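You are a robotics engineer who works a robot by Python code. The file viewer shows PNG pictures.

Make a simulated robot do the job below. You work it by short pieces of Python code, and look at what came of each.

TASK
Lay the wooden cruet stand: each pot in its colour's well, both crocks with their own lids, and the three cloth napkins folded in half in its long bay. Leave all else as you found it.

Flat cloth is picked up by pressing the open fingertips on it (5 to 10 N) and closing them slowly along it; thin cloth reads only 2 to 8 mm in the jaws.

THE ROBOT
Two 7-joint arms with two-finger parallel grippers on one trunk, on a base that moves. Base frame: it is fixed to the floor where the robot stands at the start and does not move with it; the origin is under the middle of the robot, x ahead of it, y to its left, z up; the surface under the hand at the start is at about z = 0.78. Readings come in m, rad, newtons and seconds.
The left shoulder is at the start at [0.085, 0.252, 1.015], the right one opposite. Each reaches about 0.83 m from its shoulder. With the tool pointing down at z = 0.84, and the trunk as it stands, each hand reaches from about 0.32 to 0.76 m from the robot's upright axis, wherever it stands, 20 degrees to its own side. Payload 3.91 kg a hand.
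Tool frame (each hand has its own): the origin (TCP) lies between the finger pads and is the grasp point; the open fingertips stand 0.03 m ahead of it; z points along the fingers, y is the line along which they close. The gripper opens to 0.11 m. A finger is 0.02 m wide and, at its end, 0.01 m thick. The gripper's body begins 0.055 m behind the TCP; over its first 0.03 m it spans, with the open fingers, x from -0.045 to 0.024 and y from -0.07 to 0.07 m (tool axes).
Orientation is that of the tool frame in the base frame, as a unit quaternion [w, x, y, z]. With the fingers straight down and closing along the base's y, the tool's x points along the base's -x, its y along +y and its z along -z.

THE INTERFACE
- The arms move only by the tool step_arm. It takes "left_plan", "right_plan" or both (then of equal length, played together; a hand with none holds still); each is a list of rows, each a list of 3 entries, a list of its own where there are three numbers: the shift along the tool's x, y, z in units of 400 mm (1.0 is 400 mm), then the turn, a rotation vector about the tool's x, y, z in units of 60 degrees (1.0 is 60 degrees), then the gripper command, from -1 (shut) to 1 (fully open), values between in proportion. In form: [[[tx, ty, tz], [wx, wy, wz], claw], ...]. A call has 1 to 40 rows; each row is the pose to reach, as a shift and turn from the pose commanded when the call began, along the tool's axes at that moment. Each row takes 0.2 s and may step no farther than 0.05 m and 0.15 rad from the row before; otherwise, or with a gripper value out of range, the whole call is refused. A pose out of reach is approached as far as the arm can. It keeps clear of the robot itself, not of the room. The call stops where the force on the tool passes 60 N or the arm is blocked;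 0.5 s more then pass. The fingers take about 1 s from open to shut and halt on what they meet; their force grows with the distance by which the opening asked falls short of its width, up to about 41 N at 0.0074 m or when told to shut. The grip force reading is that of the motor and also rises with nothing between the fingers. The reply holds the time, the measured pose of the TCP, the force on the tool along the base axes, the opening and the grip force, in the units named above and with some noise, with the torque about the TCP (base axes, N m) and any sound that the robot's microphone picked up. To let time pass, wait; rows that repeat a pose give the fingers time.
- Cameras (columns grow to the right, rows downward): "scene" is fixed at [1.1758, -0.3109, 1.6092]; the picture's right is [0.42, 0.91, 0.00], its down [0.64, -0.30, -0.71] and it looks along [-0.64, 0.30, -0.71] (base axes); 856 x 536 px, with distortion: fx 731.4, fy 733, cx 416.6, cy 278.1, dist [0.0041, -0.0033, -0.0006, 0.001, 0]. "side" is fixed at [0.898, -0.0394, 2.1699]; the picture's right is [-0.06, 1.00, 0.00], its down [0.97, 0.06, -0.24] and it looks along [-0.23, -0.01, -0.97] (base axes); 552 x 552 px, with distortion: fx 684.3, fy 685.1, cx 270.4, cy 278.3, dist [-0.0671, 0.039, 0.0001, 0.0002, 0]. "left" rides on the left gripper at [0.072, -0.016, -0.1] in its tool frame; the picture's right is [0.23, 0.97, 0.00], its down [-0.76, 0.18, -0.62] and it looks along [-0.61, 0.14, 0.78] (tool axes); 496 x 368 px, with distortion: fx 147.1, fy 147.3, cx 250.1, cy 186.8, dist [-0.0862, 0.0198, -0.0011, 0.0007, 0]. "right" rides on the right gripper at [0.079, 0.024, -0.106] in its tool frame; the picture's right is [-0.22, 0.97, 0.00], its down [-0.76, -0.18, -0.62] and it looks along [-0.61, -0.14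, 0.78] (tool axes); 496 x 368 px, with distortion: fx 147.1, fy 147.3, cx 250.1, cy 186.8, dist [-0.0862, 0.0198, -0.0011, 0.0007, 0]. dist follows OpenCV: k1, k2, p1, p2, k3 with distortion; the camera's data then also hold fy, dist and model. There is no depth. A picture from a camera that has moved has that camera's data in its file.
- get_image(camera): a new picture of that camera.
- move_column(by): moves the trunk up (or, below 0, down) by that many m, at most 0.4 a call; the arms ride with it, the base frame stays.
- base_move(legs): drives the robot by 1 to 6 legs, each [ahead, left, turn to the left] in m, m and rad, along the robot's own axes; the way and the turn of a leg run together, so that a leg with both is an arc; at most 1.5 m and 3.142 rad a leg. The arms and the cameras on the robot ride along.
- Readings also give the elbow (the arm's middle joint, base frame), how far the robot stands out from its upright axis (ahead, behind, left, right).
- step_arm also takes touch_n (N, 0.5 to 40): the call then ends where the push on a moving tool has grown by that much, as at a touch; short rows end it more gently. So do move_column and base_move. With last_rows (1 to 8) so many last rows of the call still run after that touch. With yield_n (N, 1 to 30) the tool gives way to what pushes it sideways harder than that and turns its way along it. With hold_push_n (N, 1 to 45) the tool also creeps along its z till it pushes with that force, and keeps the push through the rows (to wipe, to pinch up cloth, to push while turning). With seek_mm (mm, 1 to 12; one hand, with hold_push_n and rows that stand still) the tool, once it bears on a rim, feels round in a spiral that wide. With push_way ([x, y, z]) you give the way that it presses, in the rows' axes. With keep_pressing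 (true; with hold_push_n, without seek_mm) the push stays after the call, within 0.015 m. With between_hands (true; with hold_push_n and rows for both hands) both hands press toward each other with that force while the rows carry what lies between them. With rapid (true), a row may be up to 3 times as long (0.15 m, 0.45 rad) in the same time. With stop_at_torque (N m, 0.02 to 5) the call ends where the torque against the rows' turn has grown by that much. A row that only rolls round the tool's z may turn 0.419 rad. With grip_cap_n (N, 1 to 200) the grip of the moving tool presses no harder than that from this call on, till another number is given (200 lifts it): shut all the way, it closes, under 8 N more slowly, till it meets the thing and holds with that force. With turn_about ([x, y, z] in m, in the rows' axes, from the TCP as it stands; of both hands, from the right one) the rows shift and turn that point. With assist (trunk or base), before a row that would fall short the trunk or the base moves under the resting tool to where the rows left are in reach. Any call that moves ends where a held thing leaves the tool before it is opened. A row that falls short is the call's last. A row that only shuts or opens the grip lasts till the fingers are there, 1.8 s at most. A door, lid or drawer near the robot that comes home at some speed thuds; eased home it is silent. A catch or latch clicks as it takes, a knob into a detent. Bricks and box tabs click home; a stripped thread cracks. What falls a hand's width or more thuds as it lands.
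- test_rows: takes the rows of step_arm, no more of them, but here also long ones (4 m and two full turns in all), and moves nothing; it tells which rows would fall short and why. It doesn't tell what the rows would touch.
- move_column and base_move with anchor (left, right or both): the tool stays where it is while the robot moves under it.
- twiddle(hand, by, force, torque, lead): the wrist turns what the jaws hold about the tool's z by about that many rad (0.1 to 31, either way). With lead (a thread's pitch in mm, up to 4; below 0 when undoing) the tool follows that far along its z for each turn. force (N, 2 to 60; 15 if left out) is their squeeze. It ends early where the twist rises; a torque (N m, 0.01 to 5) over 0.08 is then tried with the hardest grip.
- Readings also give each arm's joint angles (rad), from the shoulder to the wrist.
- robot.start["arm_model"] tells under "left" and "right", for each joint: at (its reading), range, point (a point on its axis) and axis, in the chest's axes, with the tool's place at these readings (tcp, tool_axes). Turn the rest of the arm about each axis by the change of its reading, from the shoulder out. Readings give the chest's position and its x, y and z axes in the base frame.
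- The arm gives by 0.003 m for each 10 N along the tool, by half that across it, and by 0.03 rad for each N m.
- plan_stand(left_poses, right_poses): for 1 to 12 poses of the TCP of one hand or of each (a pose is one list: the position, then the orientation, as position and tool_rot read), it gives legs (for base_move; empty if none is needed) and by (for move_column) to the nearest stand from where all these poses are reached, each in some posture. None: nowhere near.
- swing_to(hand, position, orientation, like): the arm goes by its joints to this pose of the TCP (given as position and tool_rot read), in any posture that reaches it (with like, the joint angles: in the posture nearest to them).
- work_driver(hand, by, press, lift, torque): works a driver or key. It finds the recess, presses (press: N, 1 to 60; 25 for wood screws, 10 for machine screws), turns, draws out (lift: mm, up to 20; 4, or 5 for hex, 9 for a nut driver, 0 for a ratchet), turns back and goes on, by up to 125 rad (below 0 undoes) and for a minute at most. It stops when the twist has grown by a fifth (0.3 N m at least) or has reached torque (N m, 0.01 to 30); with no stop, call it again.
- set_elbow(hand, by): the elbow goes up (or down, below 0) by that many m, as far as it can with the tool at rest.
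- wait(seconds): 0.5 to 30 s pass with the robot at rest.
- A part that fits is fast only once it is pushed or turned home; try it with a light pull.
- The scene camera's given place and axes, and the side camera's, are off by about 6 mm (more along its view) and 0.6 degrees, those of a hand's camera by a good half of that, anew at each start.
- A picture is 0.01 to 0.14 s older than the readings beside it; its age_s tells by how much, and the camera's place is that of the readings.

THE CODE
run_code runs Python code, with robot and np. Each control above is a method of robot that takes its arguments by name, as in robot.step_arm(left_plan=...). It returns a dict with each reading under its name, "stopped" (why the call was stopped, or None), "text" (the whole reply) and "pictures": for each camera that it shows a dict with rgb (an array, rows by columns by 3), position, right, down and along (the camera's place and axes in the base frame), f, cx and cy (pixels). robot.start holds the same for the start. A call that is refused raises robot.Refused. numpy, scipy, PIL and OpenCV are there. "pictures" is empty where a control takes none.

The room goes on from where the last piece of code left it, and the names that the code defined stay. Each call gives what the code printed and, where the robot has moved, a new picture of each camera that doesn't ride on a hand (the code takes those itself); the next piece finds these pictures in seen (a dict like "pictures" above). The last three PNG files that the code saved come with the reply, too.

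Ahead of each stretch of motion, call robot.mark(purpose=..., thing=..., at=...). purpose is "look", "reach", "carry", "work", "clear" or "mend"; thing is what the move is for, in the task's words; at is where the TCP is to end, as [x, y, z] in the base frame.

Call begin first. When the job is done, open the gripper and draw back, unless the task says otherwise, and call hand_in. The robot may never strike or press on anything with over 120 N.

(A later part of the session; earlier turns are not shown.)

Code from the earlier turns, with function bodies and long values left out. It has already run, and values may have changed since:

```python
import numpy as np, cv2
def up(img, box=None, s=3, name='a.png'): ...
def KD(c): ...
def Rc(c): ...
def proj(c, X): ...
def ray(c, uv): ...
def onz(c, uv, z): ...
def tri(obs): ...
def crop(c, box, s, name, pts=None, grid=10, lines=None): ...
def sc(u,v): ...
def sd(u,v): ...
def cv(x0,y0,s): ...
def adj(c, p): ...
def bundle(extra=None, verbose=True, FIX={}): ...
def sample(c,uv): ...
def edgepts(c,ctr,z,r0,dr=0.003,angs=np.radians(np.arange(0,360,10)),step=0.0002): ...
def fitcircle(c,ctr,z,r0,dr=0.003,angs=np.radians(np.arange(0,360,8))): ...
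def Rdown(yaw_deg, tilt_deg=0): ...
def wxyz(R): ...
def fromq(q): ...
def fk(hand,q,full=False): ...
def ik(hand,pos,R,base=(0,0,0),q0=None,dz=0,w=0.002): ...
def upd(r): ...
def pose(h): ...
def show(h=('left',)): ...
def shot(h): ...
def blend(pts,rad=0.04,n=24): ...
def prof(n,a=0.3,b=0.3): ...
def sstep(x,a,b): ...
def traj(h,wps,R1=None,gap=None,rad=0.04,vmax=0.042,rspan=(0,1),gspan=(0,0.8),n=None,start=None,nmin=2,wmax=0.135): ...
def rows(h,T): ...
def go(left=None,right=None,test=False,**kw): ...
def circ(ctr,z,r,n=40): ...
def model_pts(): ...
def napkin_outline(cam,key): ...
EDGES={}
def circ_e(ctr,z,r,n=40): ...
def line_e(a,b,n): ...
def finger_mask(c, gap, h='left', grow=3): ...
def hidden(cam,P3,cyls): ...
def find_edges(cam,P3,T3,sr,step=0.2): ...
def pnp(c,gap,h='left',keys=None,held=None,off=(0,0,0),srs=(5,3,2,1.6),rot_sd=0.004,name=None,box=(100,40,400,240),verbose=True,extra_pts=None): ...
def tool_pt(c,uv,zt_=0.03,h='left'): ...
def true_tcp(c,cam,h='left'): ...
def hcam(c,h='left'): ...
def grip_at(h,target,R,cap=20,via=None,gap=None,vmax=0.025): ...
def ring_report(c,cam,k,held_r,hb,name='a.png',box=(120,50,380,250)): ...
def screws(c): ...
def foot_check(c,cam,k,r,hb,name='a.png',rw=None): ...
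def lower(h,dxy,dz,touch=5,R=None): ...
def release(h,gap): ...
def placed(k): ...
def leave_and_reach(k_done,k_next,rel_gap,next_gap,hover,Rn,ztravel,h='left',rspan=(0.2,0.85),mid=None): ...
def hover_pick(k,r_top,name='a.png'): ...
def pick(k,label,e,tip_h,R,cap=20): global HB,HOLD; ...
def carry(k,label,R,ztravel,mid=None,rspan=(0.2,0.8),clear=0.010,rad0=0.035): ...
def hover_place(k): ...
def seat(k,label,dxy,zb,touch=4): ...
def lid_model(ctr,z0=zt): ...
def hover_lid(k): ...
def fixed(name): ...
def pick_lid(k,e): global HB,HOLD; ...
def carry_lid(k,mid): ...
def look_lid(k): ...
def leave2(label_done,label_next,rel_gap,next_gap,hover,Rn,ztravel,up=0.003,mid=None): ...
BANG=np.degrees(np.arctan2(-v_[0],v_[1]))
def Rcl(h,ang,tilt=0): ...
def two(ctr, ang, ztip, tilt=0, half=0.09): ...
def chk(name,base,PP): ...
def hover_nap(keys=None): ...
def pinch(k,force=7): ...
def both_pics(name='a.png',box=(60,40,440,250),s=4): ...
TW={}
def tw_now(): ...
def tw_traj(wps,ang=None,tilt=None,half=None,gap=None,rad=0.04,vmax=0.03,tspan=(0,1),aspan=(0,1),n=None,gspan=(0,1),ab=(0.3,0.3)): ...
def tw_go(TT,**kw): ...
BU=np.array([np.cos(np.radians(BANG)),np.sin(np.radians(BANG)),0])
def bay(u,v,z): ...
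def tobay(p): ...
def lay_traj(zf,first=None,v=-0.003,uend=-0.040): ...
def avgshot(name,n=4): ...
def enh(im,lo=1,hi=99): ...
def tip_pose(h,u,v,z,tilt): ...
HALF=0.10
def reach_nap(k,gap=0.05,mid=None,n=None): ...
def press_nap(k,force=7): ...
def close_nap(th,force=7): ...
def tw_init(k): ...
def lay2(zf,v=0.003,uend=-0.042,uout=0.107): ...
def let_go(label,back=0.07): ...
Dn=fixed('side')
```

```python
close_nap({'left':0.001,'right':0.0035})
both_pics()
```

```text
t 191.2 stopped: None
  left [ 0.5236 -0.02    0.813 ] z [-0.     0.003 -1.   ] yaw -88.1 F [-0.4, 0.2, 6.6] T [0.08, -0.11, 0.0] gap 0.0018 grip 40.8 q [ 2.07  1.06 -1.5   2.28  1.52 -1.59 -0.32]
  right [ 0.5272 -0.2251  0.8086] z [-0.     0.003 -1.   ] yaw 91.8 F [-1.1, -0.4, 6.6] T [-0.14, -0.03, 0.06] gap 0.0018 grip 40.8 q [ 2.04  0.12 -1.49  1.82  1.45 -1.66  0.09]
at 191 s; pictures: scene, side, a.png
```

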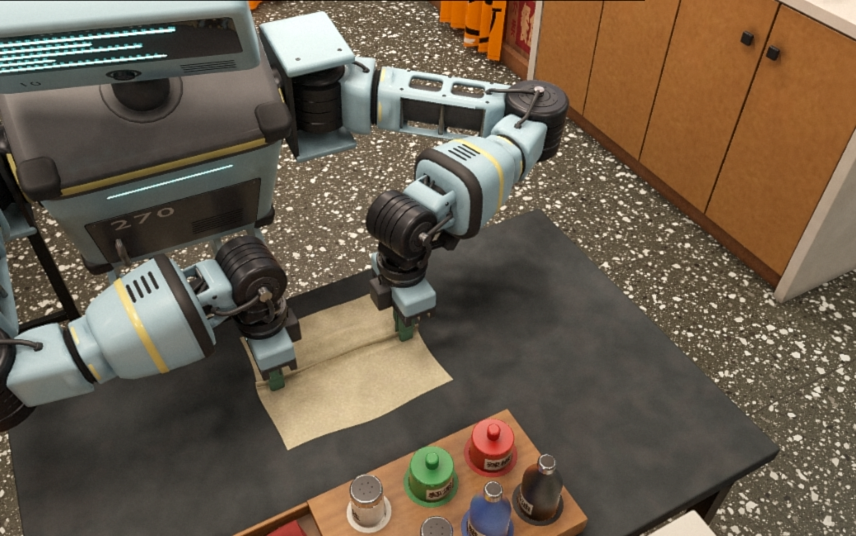

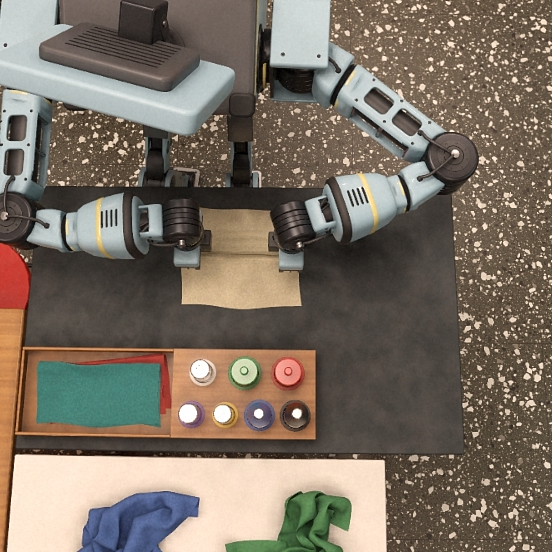

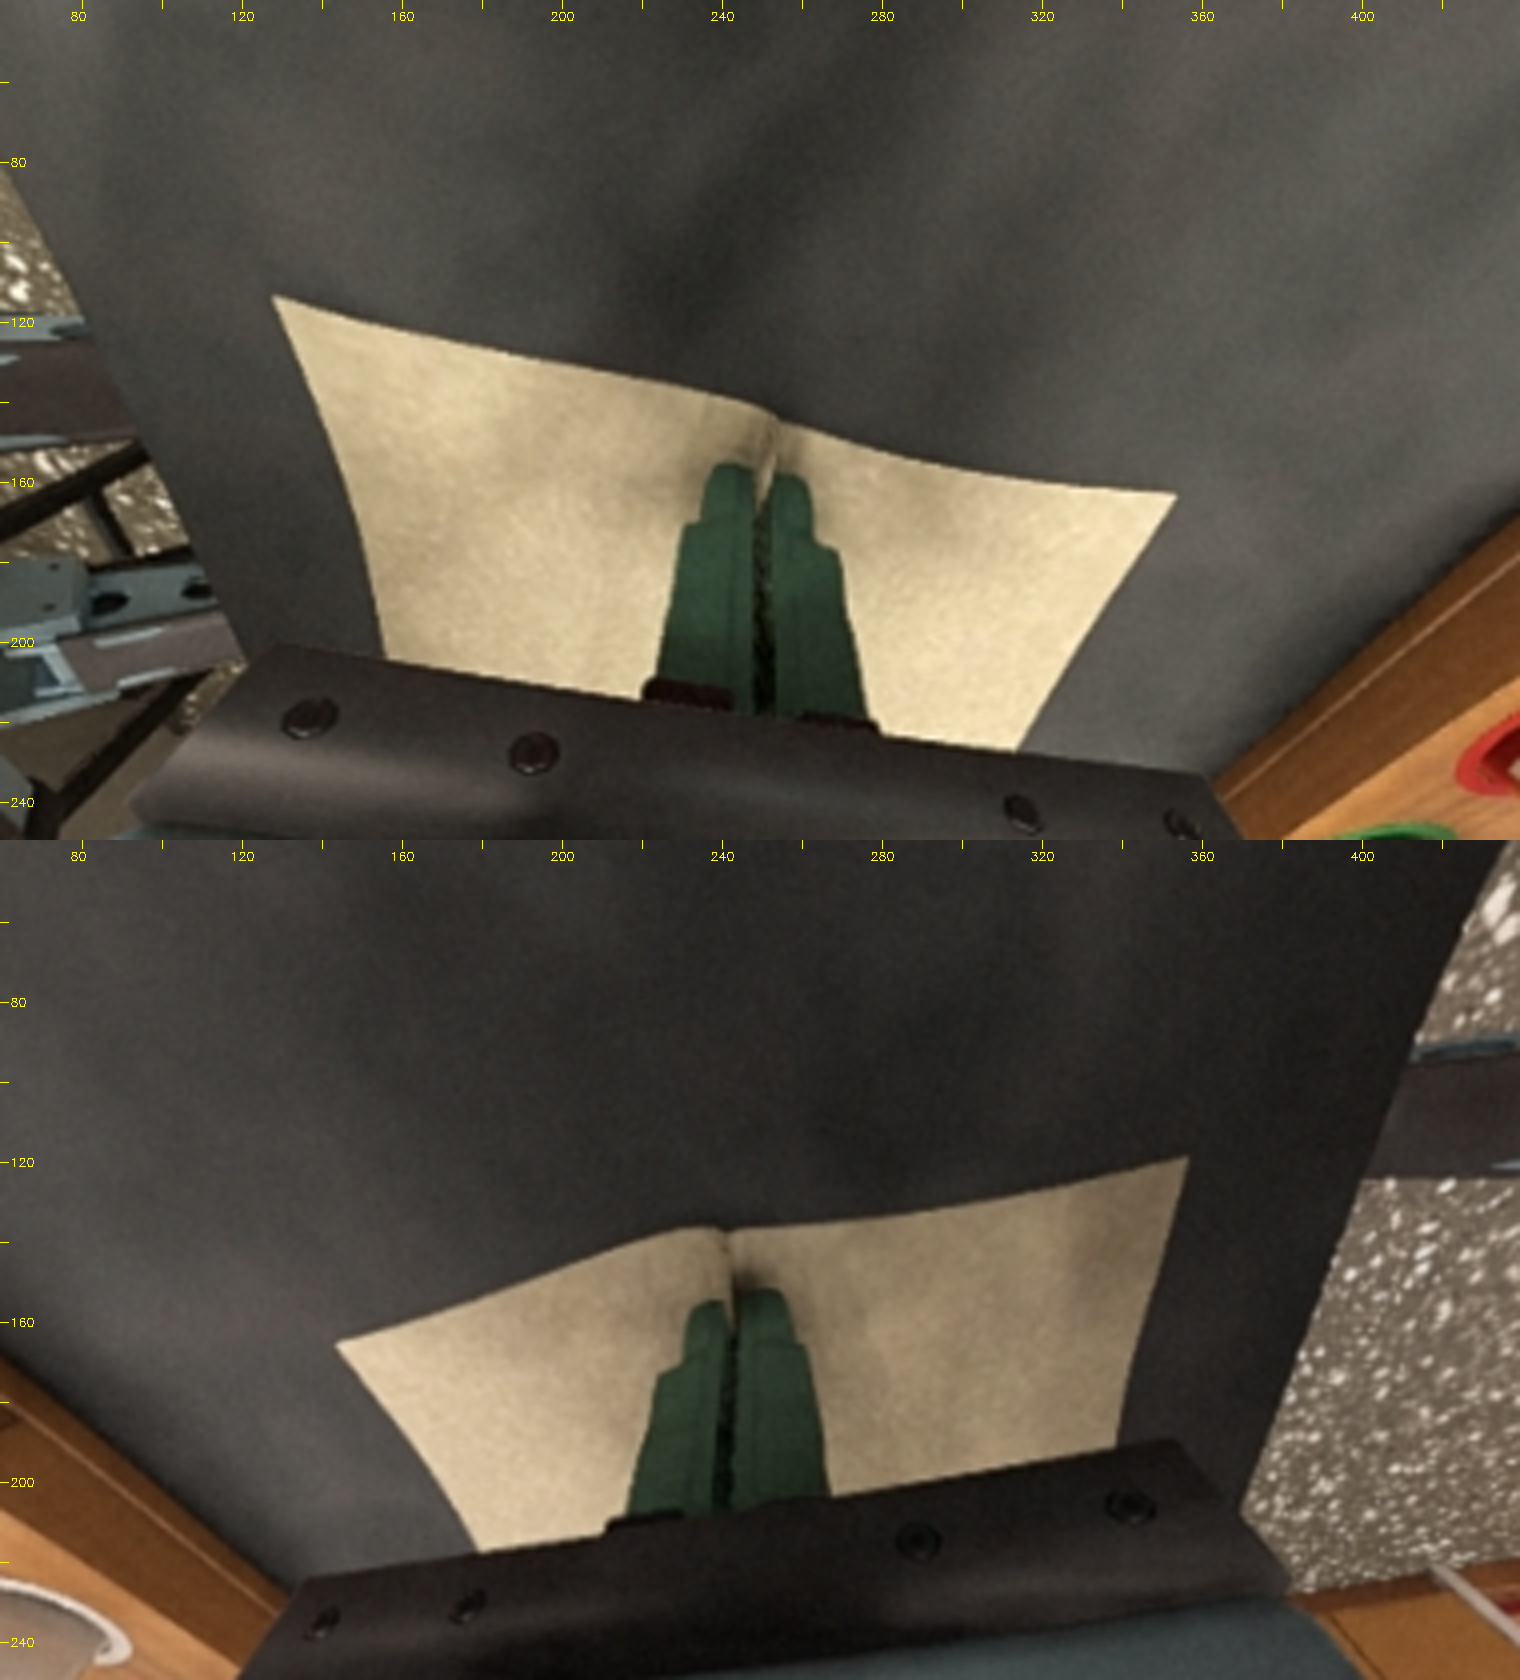

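```python
tw_init('beige'); c0=tw_now()[0]; print(c0, tw_now())
wps=[c0+[0,0,0.10], c0+[0.04,-0.03,0.175], bay(-0.20,0.002,0.955), bay(0.0,0.004,0.955), bay(0.098,0.004,0.932)]
TT=tw_traj(wps,ang=BANG,tilt=45,half=HALF-0.0005,rad=[0.05,0.05,0.12,0.05],vmax=0.03,tspan=(0.42,0.95))
T=TT[0]; print(len(T['left']))
for a,b in zip(T['left'],T['right']):
    tl=a[0]-TW['off']['left']+a[1].apply([0,0,0.03]); tr=b[0]-TW['off']['right']+b[1].apply([0,0,0.03])
    w=a[0]+a[1].apply([0,0,-0.2])
    print(np.round((tl+tr)/2,3), 'wrist', np.round(w,3))
r=go(T['left'],T['right'],test=True); print(r['text'])
```

```text
offsets {'left': array([0.0029, 0.003 , 0.0014]), 'right': array([ 0.0004, -0.0022, -0.003 ])}
[ 0.5238 -0.1229  0.7816] (array([ 0.5238, -0.1229,  0.7816]), np.float64(1.7532712697518849), np.float64(0.09999999988426693))
30
[ 0.524 -0.123  0.786] wrist [ 0.524 -0.02   1.017]
[ 0.524 -0.123  0.795] wrist [ 0.524 -0.02   1.026]
[ 0.524 -0.123  0.808] wrist [ 0.524 -0.02   1.04 ]
[ 0.524 -0.123  0.826] wrist [ 0.524 -0.02   1.058]
[ 0.524 -0.123  0.848] wrist [ 0.524 -0.02   1.079]
[ 0.527 -0.126  0.872] wrist [ 0.527 -0.023  1.103]
[ 0.534 -0.131  0.898] wrist [ 0.534 -0.028  1.129]
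[ 0.545 -0.139  0.922] wrist [ 0.545 -0.036  1.154]
[ 0.558 -0.155  0.943] wrist [ 0.558 -0.052  1.174]
[ 0.569 -0.179  0.954] wrist [ 0.569 -0.076  1.185]
[ 0.577 -0.207  0.956] wrist [ 0.577 -0.104  1.188]
[ 0.584 -0.235  0.956] wrist [ 0.584 -0.132  1.187]
[ 0.591 -0.263  0.956] wrist [ 0.59  -0.161  1.187]
[ 0.599 -0.291  0.956] wrist [ 0.594 -0.189  1.187]
[ 0.608 -0.319  0.956] wrist [ 0.596 -0.217  1.187]
[ 0.622 -0.344  0.955] wrist [ 0.6   -0.243  1.186]
[ 0.641 -0.367  0.955] wrist [ 0.606 -0.265  1.184]
[ 0.665 -0.383  0.955] wrist [ 0.616 -0.282  1.181]
[ 0.692 -0.392  0.955] wrist [ 0.628 -0.292  1.178]
[ 0.721 -0.394  0.955] wrist [ 0.641 -0.295  1.172]
[ 0.75  -0.392  0.955] wrist [ 0.654 -0.294  1.166]
[ 0.779 -0.391  0.955] wrist [ 0.668 -0.293  1.158]
[ 0.808 -0.389  0.954] wrist [ 0.682 -0.292  1.149]
[ 0.834 -0.388  0.951] wrist [ 0.697 -0.291  1.138]
[ 0.859 -0.387  0.947] wrist [ 0.711 -0.291  1.126]
[ 0.88  -0.386  0.942] wrist [ 0.724 -0.29   1.114]
[ 0.897 -0.385  0.938] wrist [ 0.736 -0.29   1.105]
[ 0.91  -0.384  0.935] wrist [ 0.747 -0.289  1.099]
[ 0.919 -0.384  0.933] wrist [ 0.755 -0.289  1.097]
[ 0.923 -0.384  0.932] wrist [ 0.759 -0.289  1.096]
TEST every row is in reach
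every row is in reach
at 191 s; pictures: scene, side
```

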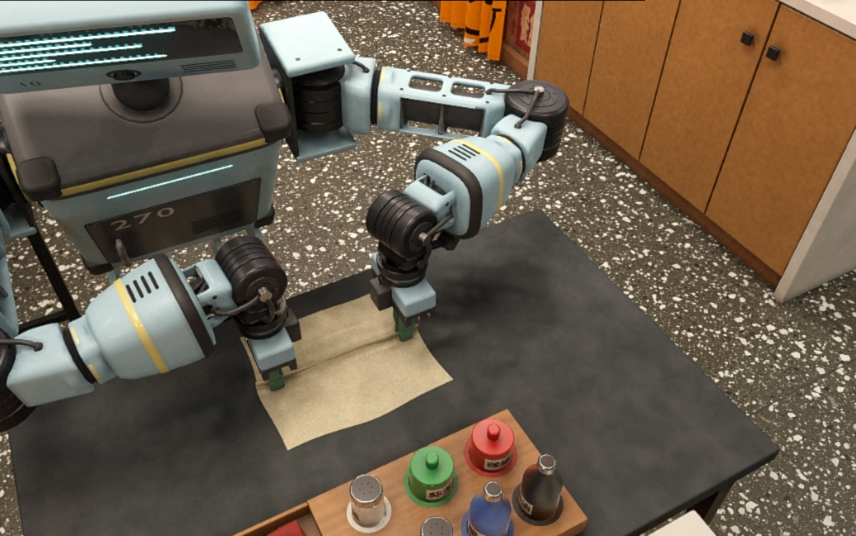

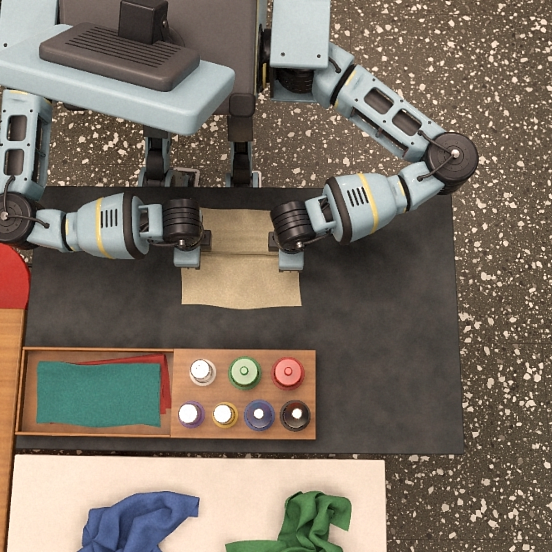

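```python
robot.mark(purpose='carry',thing='beige napkin',at=TT[0]['left'][-1][0].tolist())
tw_go(TT)
both_pics()
```

```text
TEST every row is in reach
t 197.5 stopped: None
  left [ 0.8984 -0.2825  0.9512] z [ 0.701  0.024 -0.712] yaw -87.8 F [-0.1, -1.2, -0.3] T [0.12, -0.01, 0.1] gap 0.0018 grip 41.1 q [ 2.32 -0.14 -1.66  0.64  1.14 -1.11 -0.63]
  right [ 0.9067 -0.4871  0.9449] z [ 0.702  0.026 -0.712] yaw 92.6 F [-0.9, -0.1, -0.7] T [-0.04, -0.01, 0.08] gap 0.0018 grip 40.8 q [ 2.25  0.48 -1.51  1.12  1.11 -1.06 -0.87]
now (array([ 0.922 , -0.3844,  0.9275]), np.float64(3.1133609009091714), np.float64(0.09982608094204284))
at 198 s; pictures: scene, side, a.png
```

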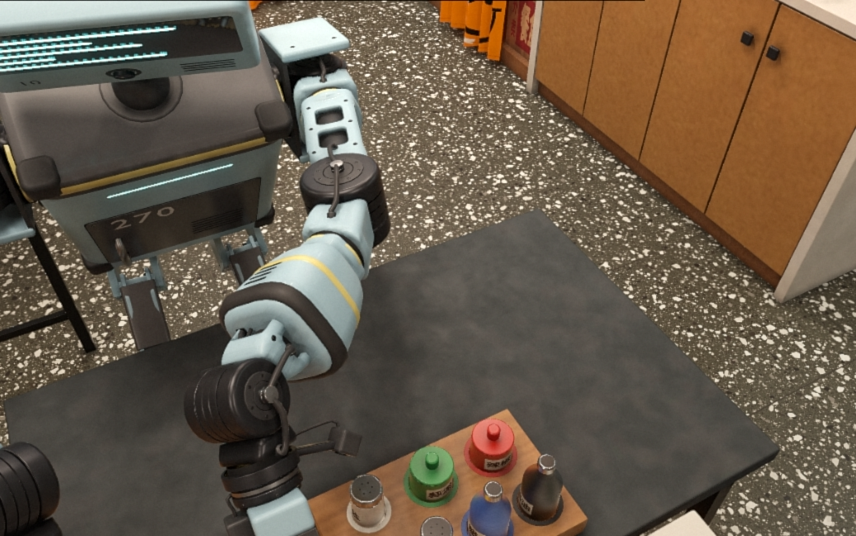

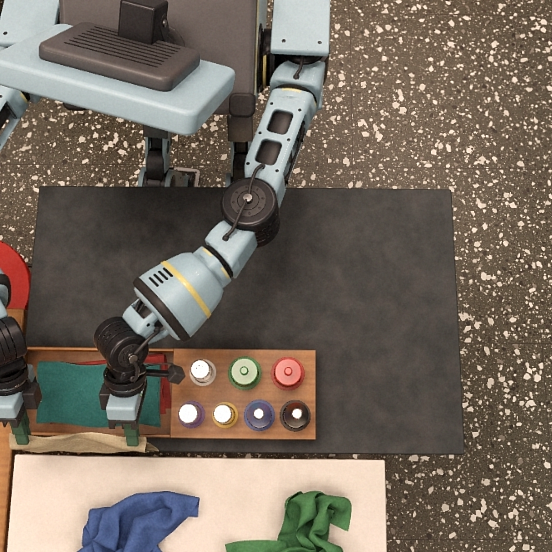

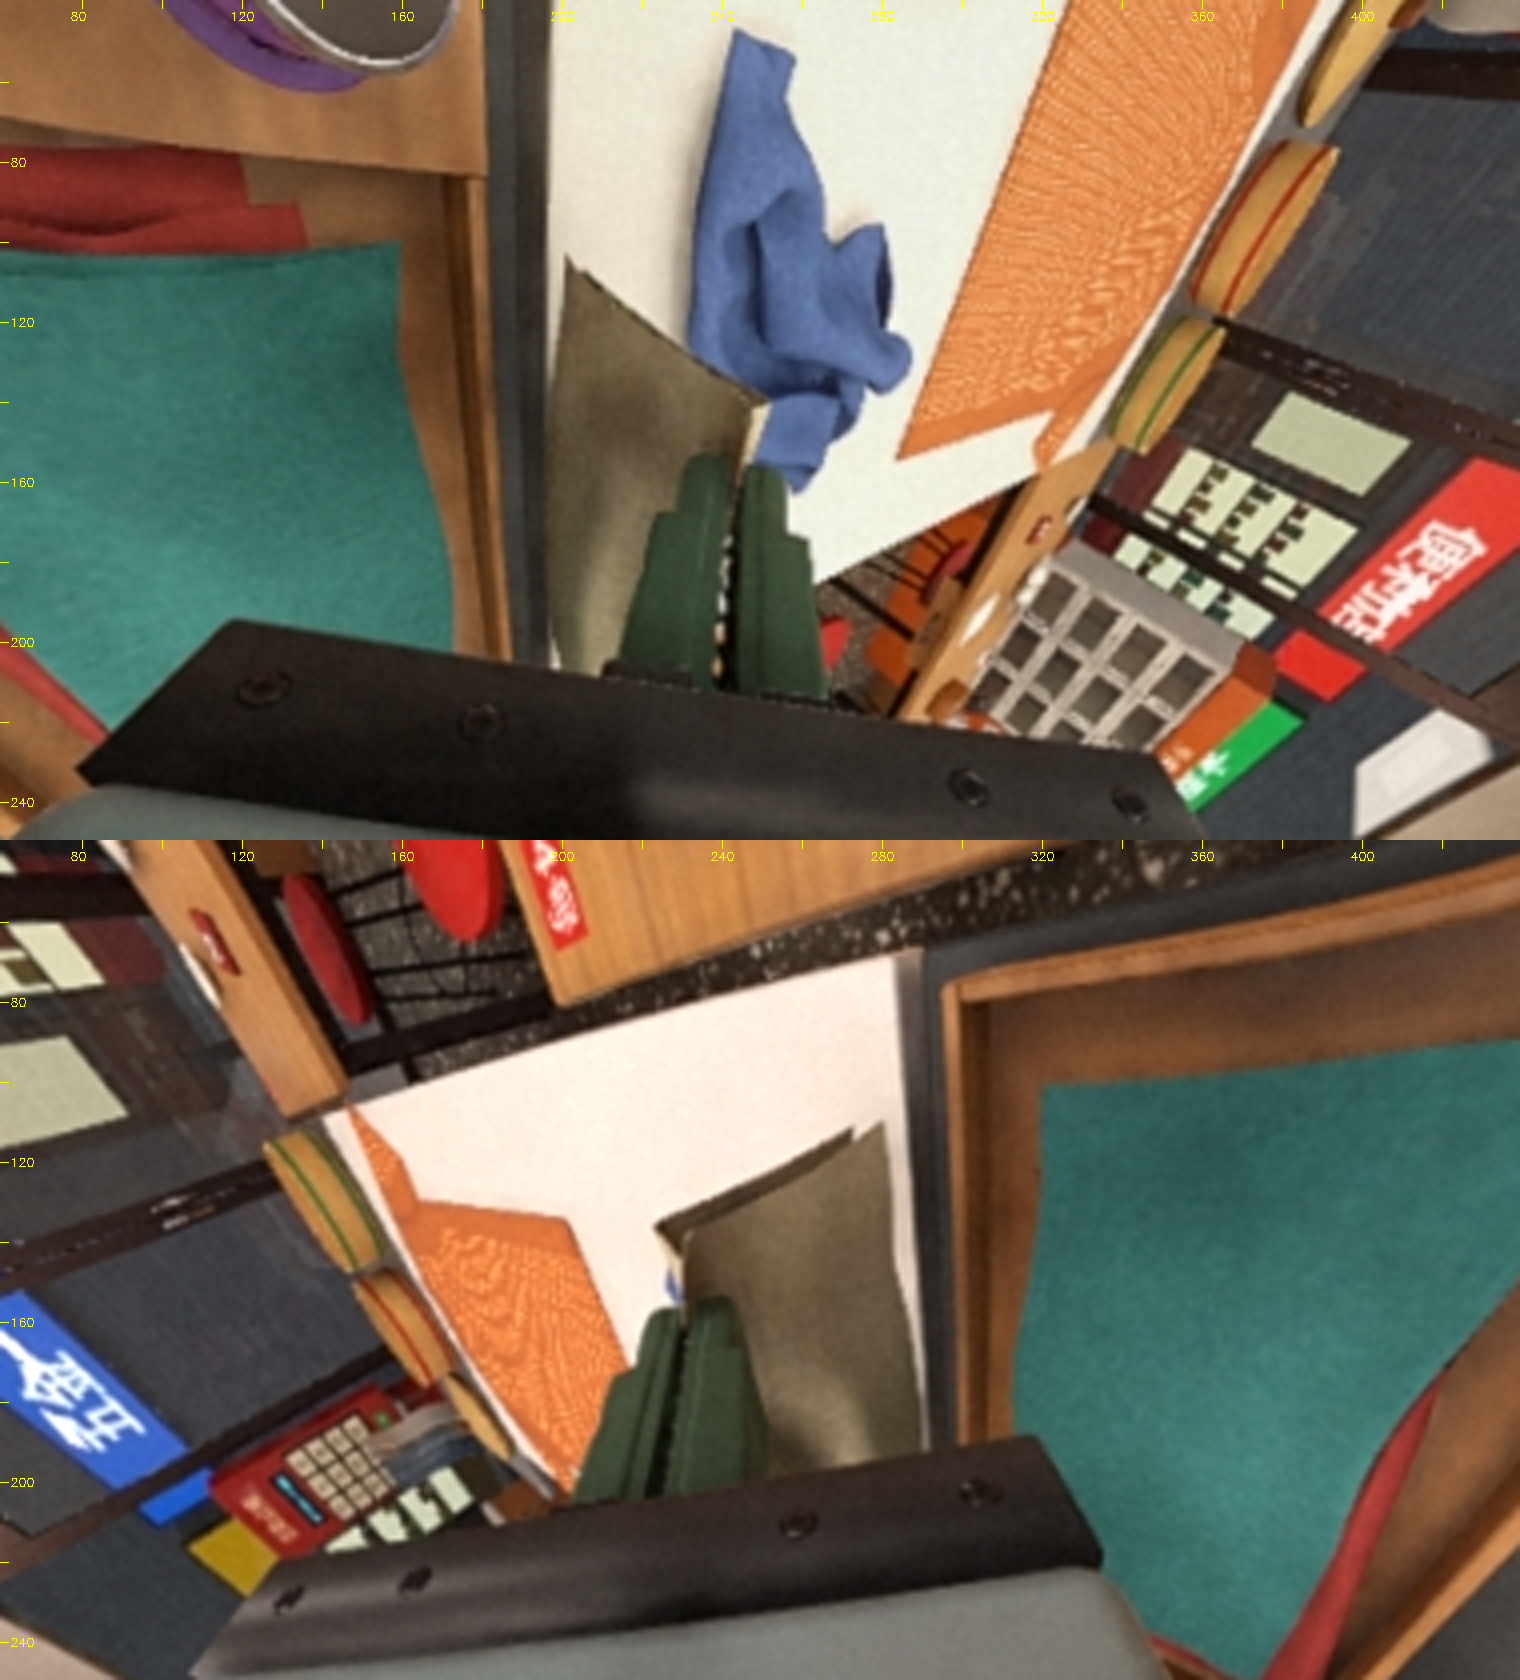

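```python
TW['half']=0.1003
TT=lay2(0.8025,v=0.005)
print(len(TT[0]['left']))
robot.mark(purpose='carry',thing='beige napkin',at=TT[0]['left'][-1][0].tolist())
tw_go(TT)
both_pics()
crop(fixed('side'),(0,310,220,460),7,'b.png')
```

```text
18
TEST every row is in reach
t 201.6 stopped: None
  left [ 0.7616 -0.2877  0.8361] z [ 0.712  0.036 -0.702] yaw -87.2 F [0.1, -1.3, 0.2] T [0.13, 0.04, 0.12] gap 0.0018 grip 40.8 q [ 2.25  0.12 -1.82  1.51  0.84 -1.3   0.06]
  right [ 0.7674 -0.4912  0.832 ] z [ 0.706  0.034 -0.707] yaw 92.2 F [-0.9, -0.1, -0.9] T [-0.03, -0.03, 0.09] gap 0.0018 grip 40.2 q [ 2.06  0.82 -1.58  1.85  0.75 -1.12 -0.38]
now (array([ 0.7842, -0.3888,  0.8137]), np.float64(2.357191888269576), np.float64(0.09926139678348489))
at 202 s; pictures: scene, side, a.png, b.png
```

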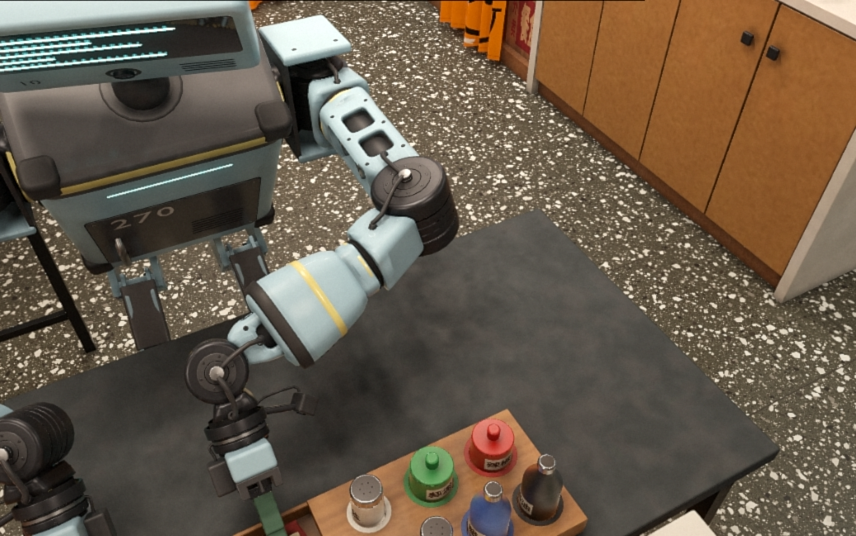

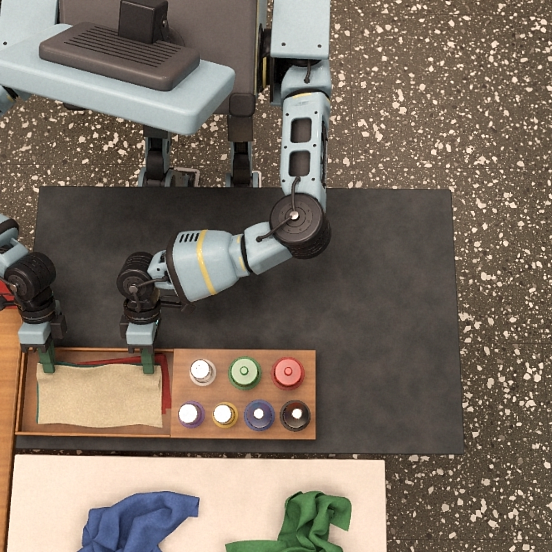

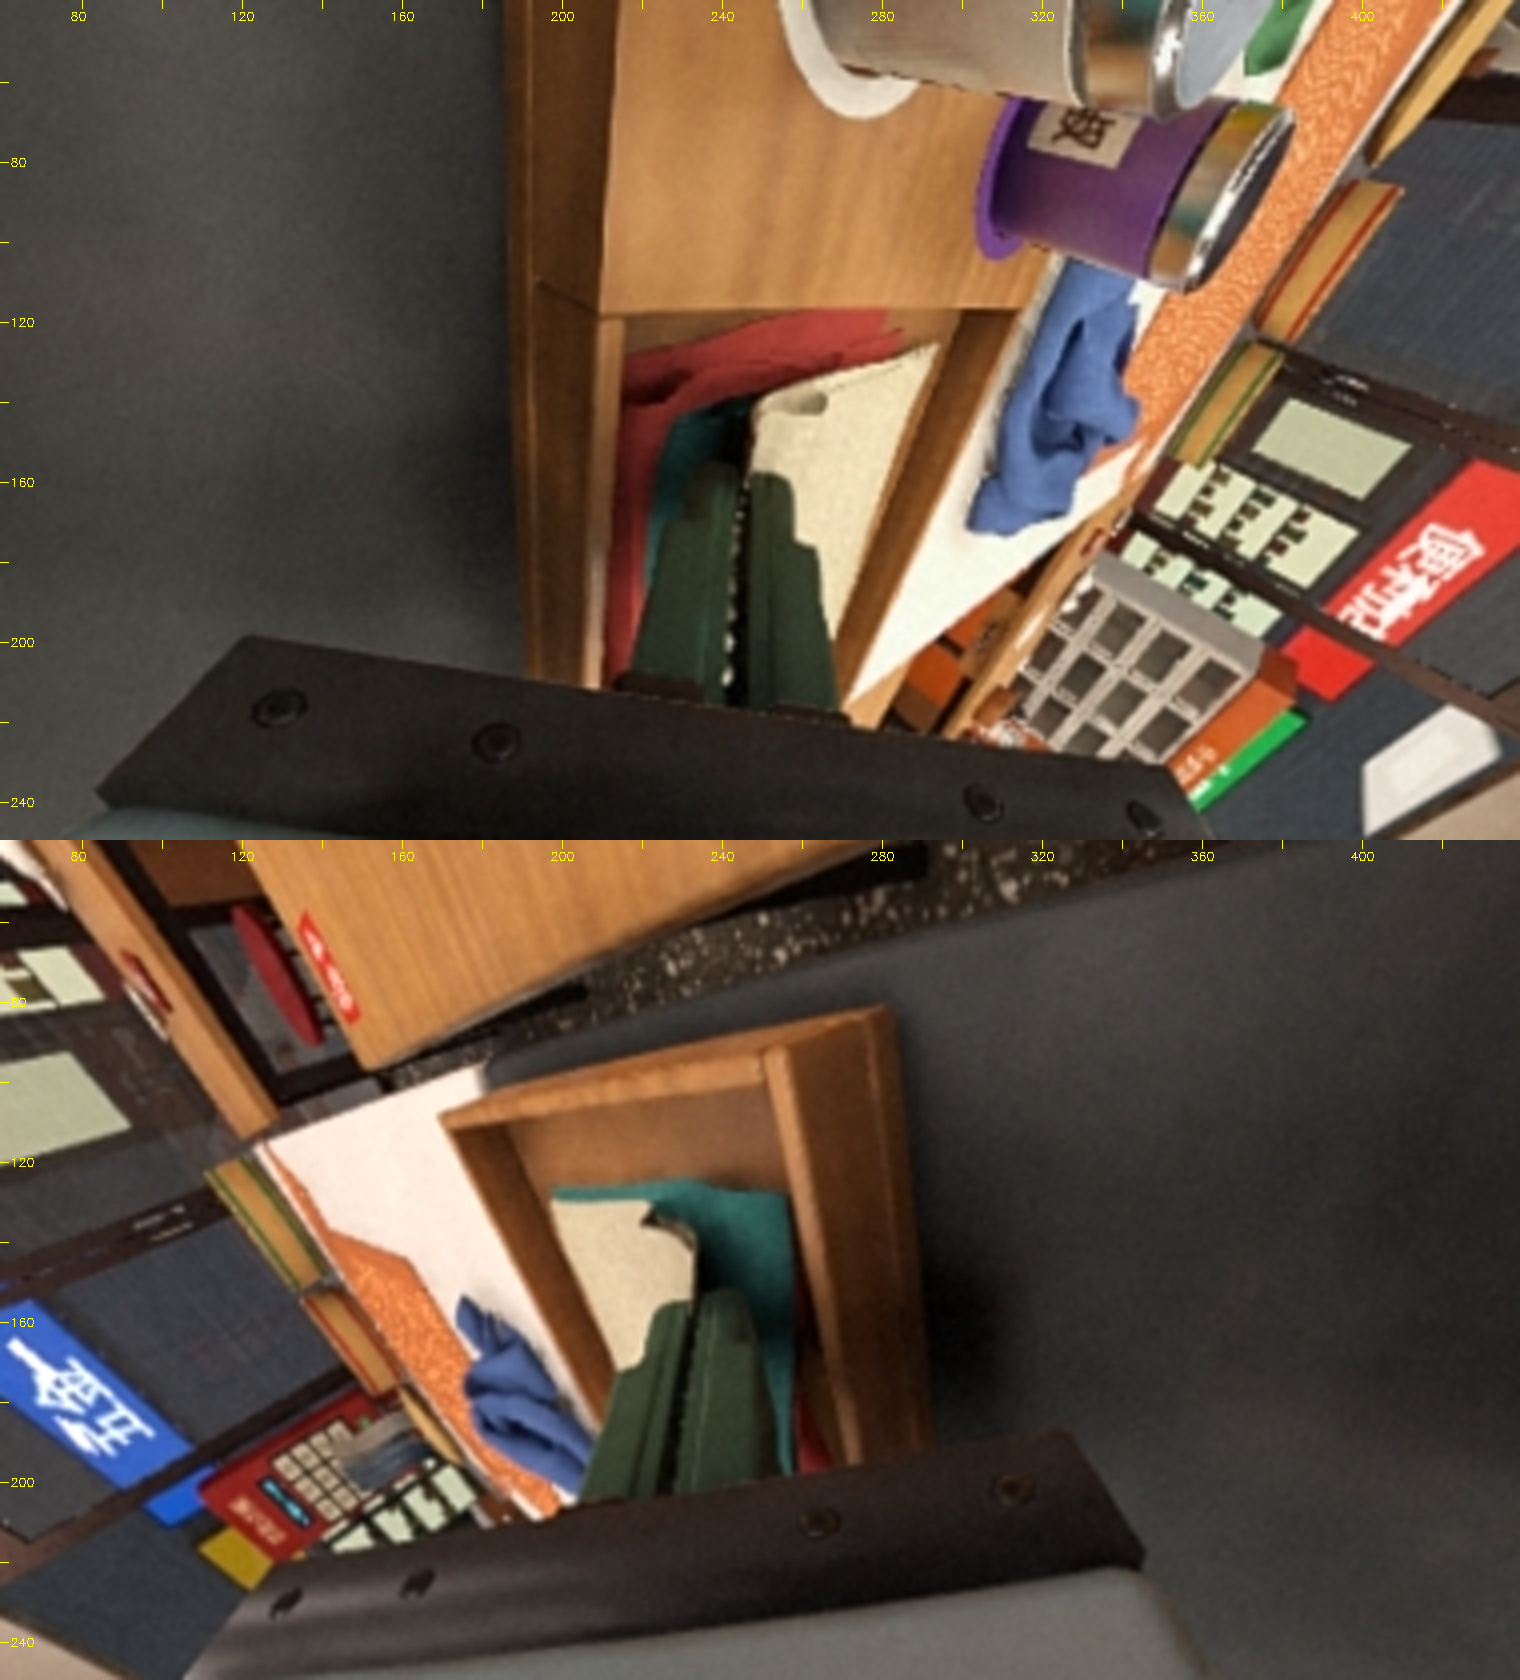

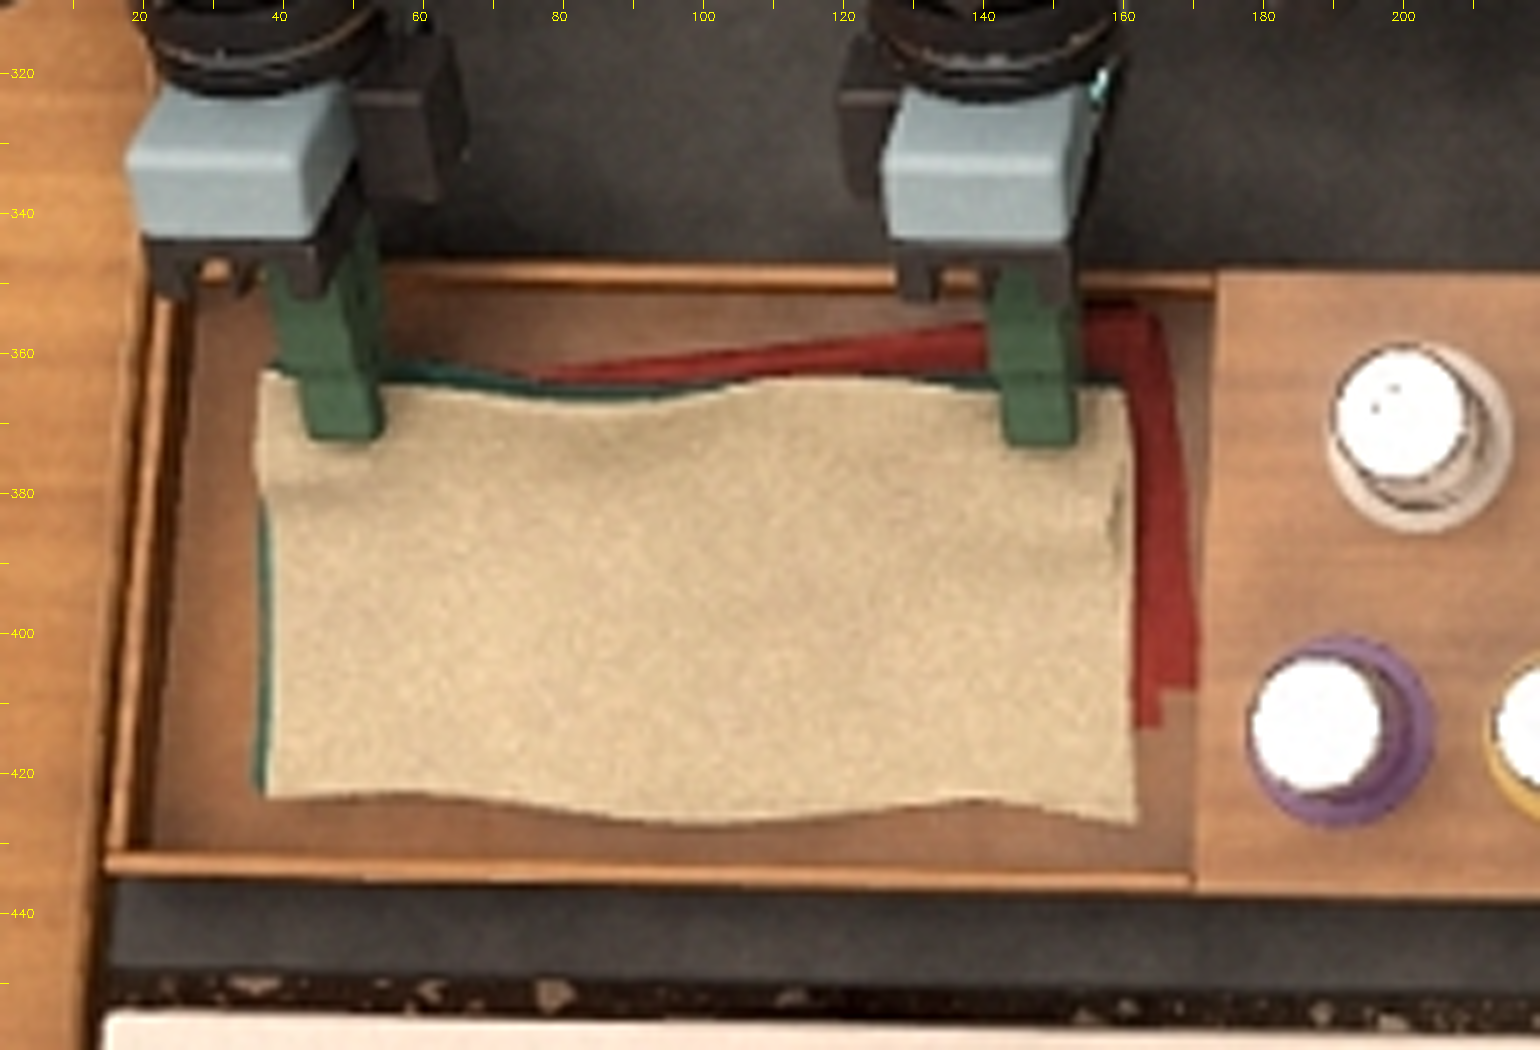

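```python
let_go('beige napkin')
both_pics()
crop(fixed('side'),(0,310,220,460),7,'b.png')
```

```text
t 204.4 stopped: None
  left [ 0.7203 -0.2892  0.8936] z [ 0.713  0.034 -0.7  ] yaw -87.3 F [-0.1, -0.9, 0.1] T [0.08, -0.01, 0.09] gap 0.0338 grip 0.1 q [ 2.37  0.16 -1.76  1.68  0.94 -1.43  0.1 ]
  right [ 0.7257 -0.4931  0.8897] z [ 0.711  0.031 -0.703] yaw 92.3 F [-0.8, -0.3, -0.9] T [-0.01, -0.06, 0.09] gap 0.0338 grip 0.0 q [ 2.17  0.9  -1.55  2.03  0.85 -1.25 -0.36]
at 204 s; pictures: scene, side, a.png, b.png
```

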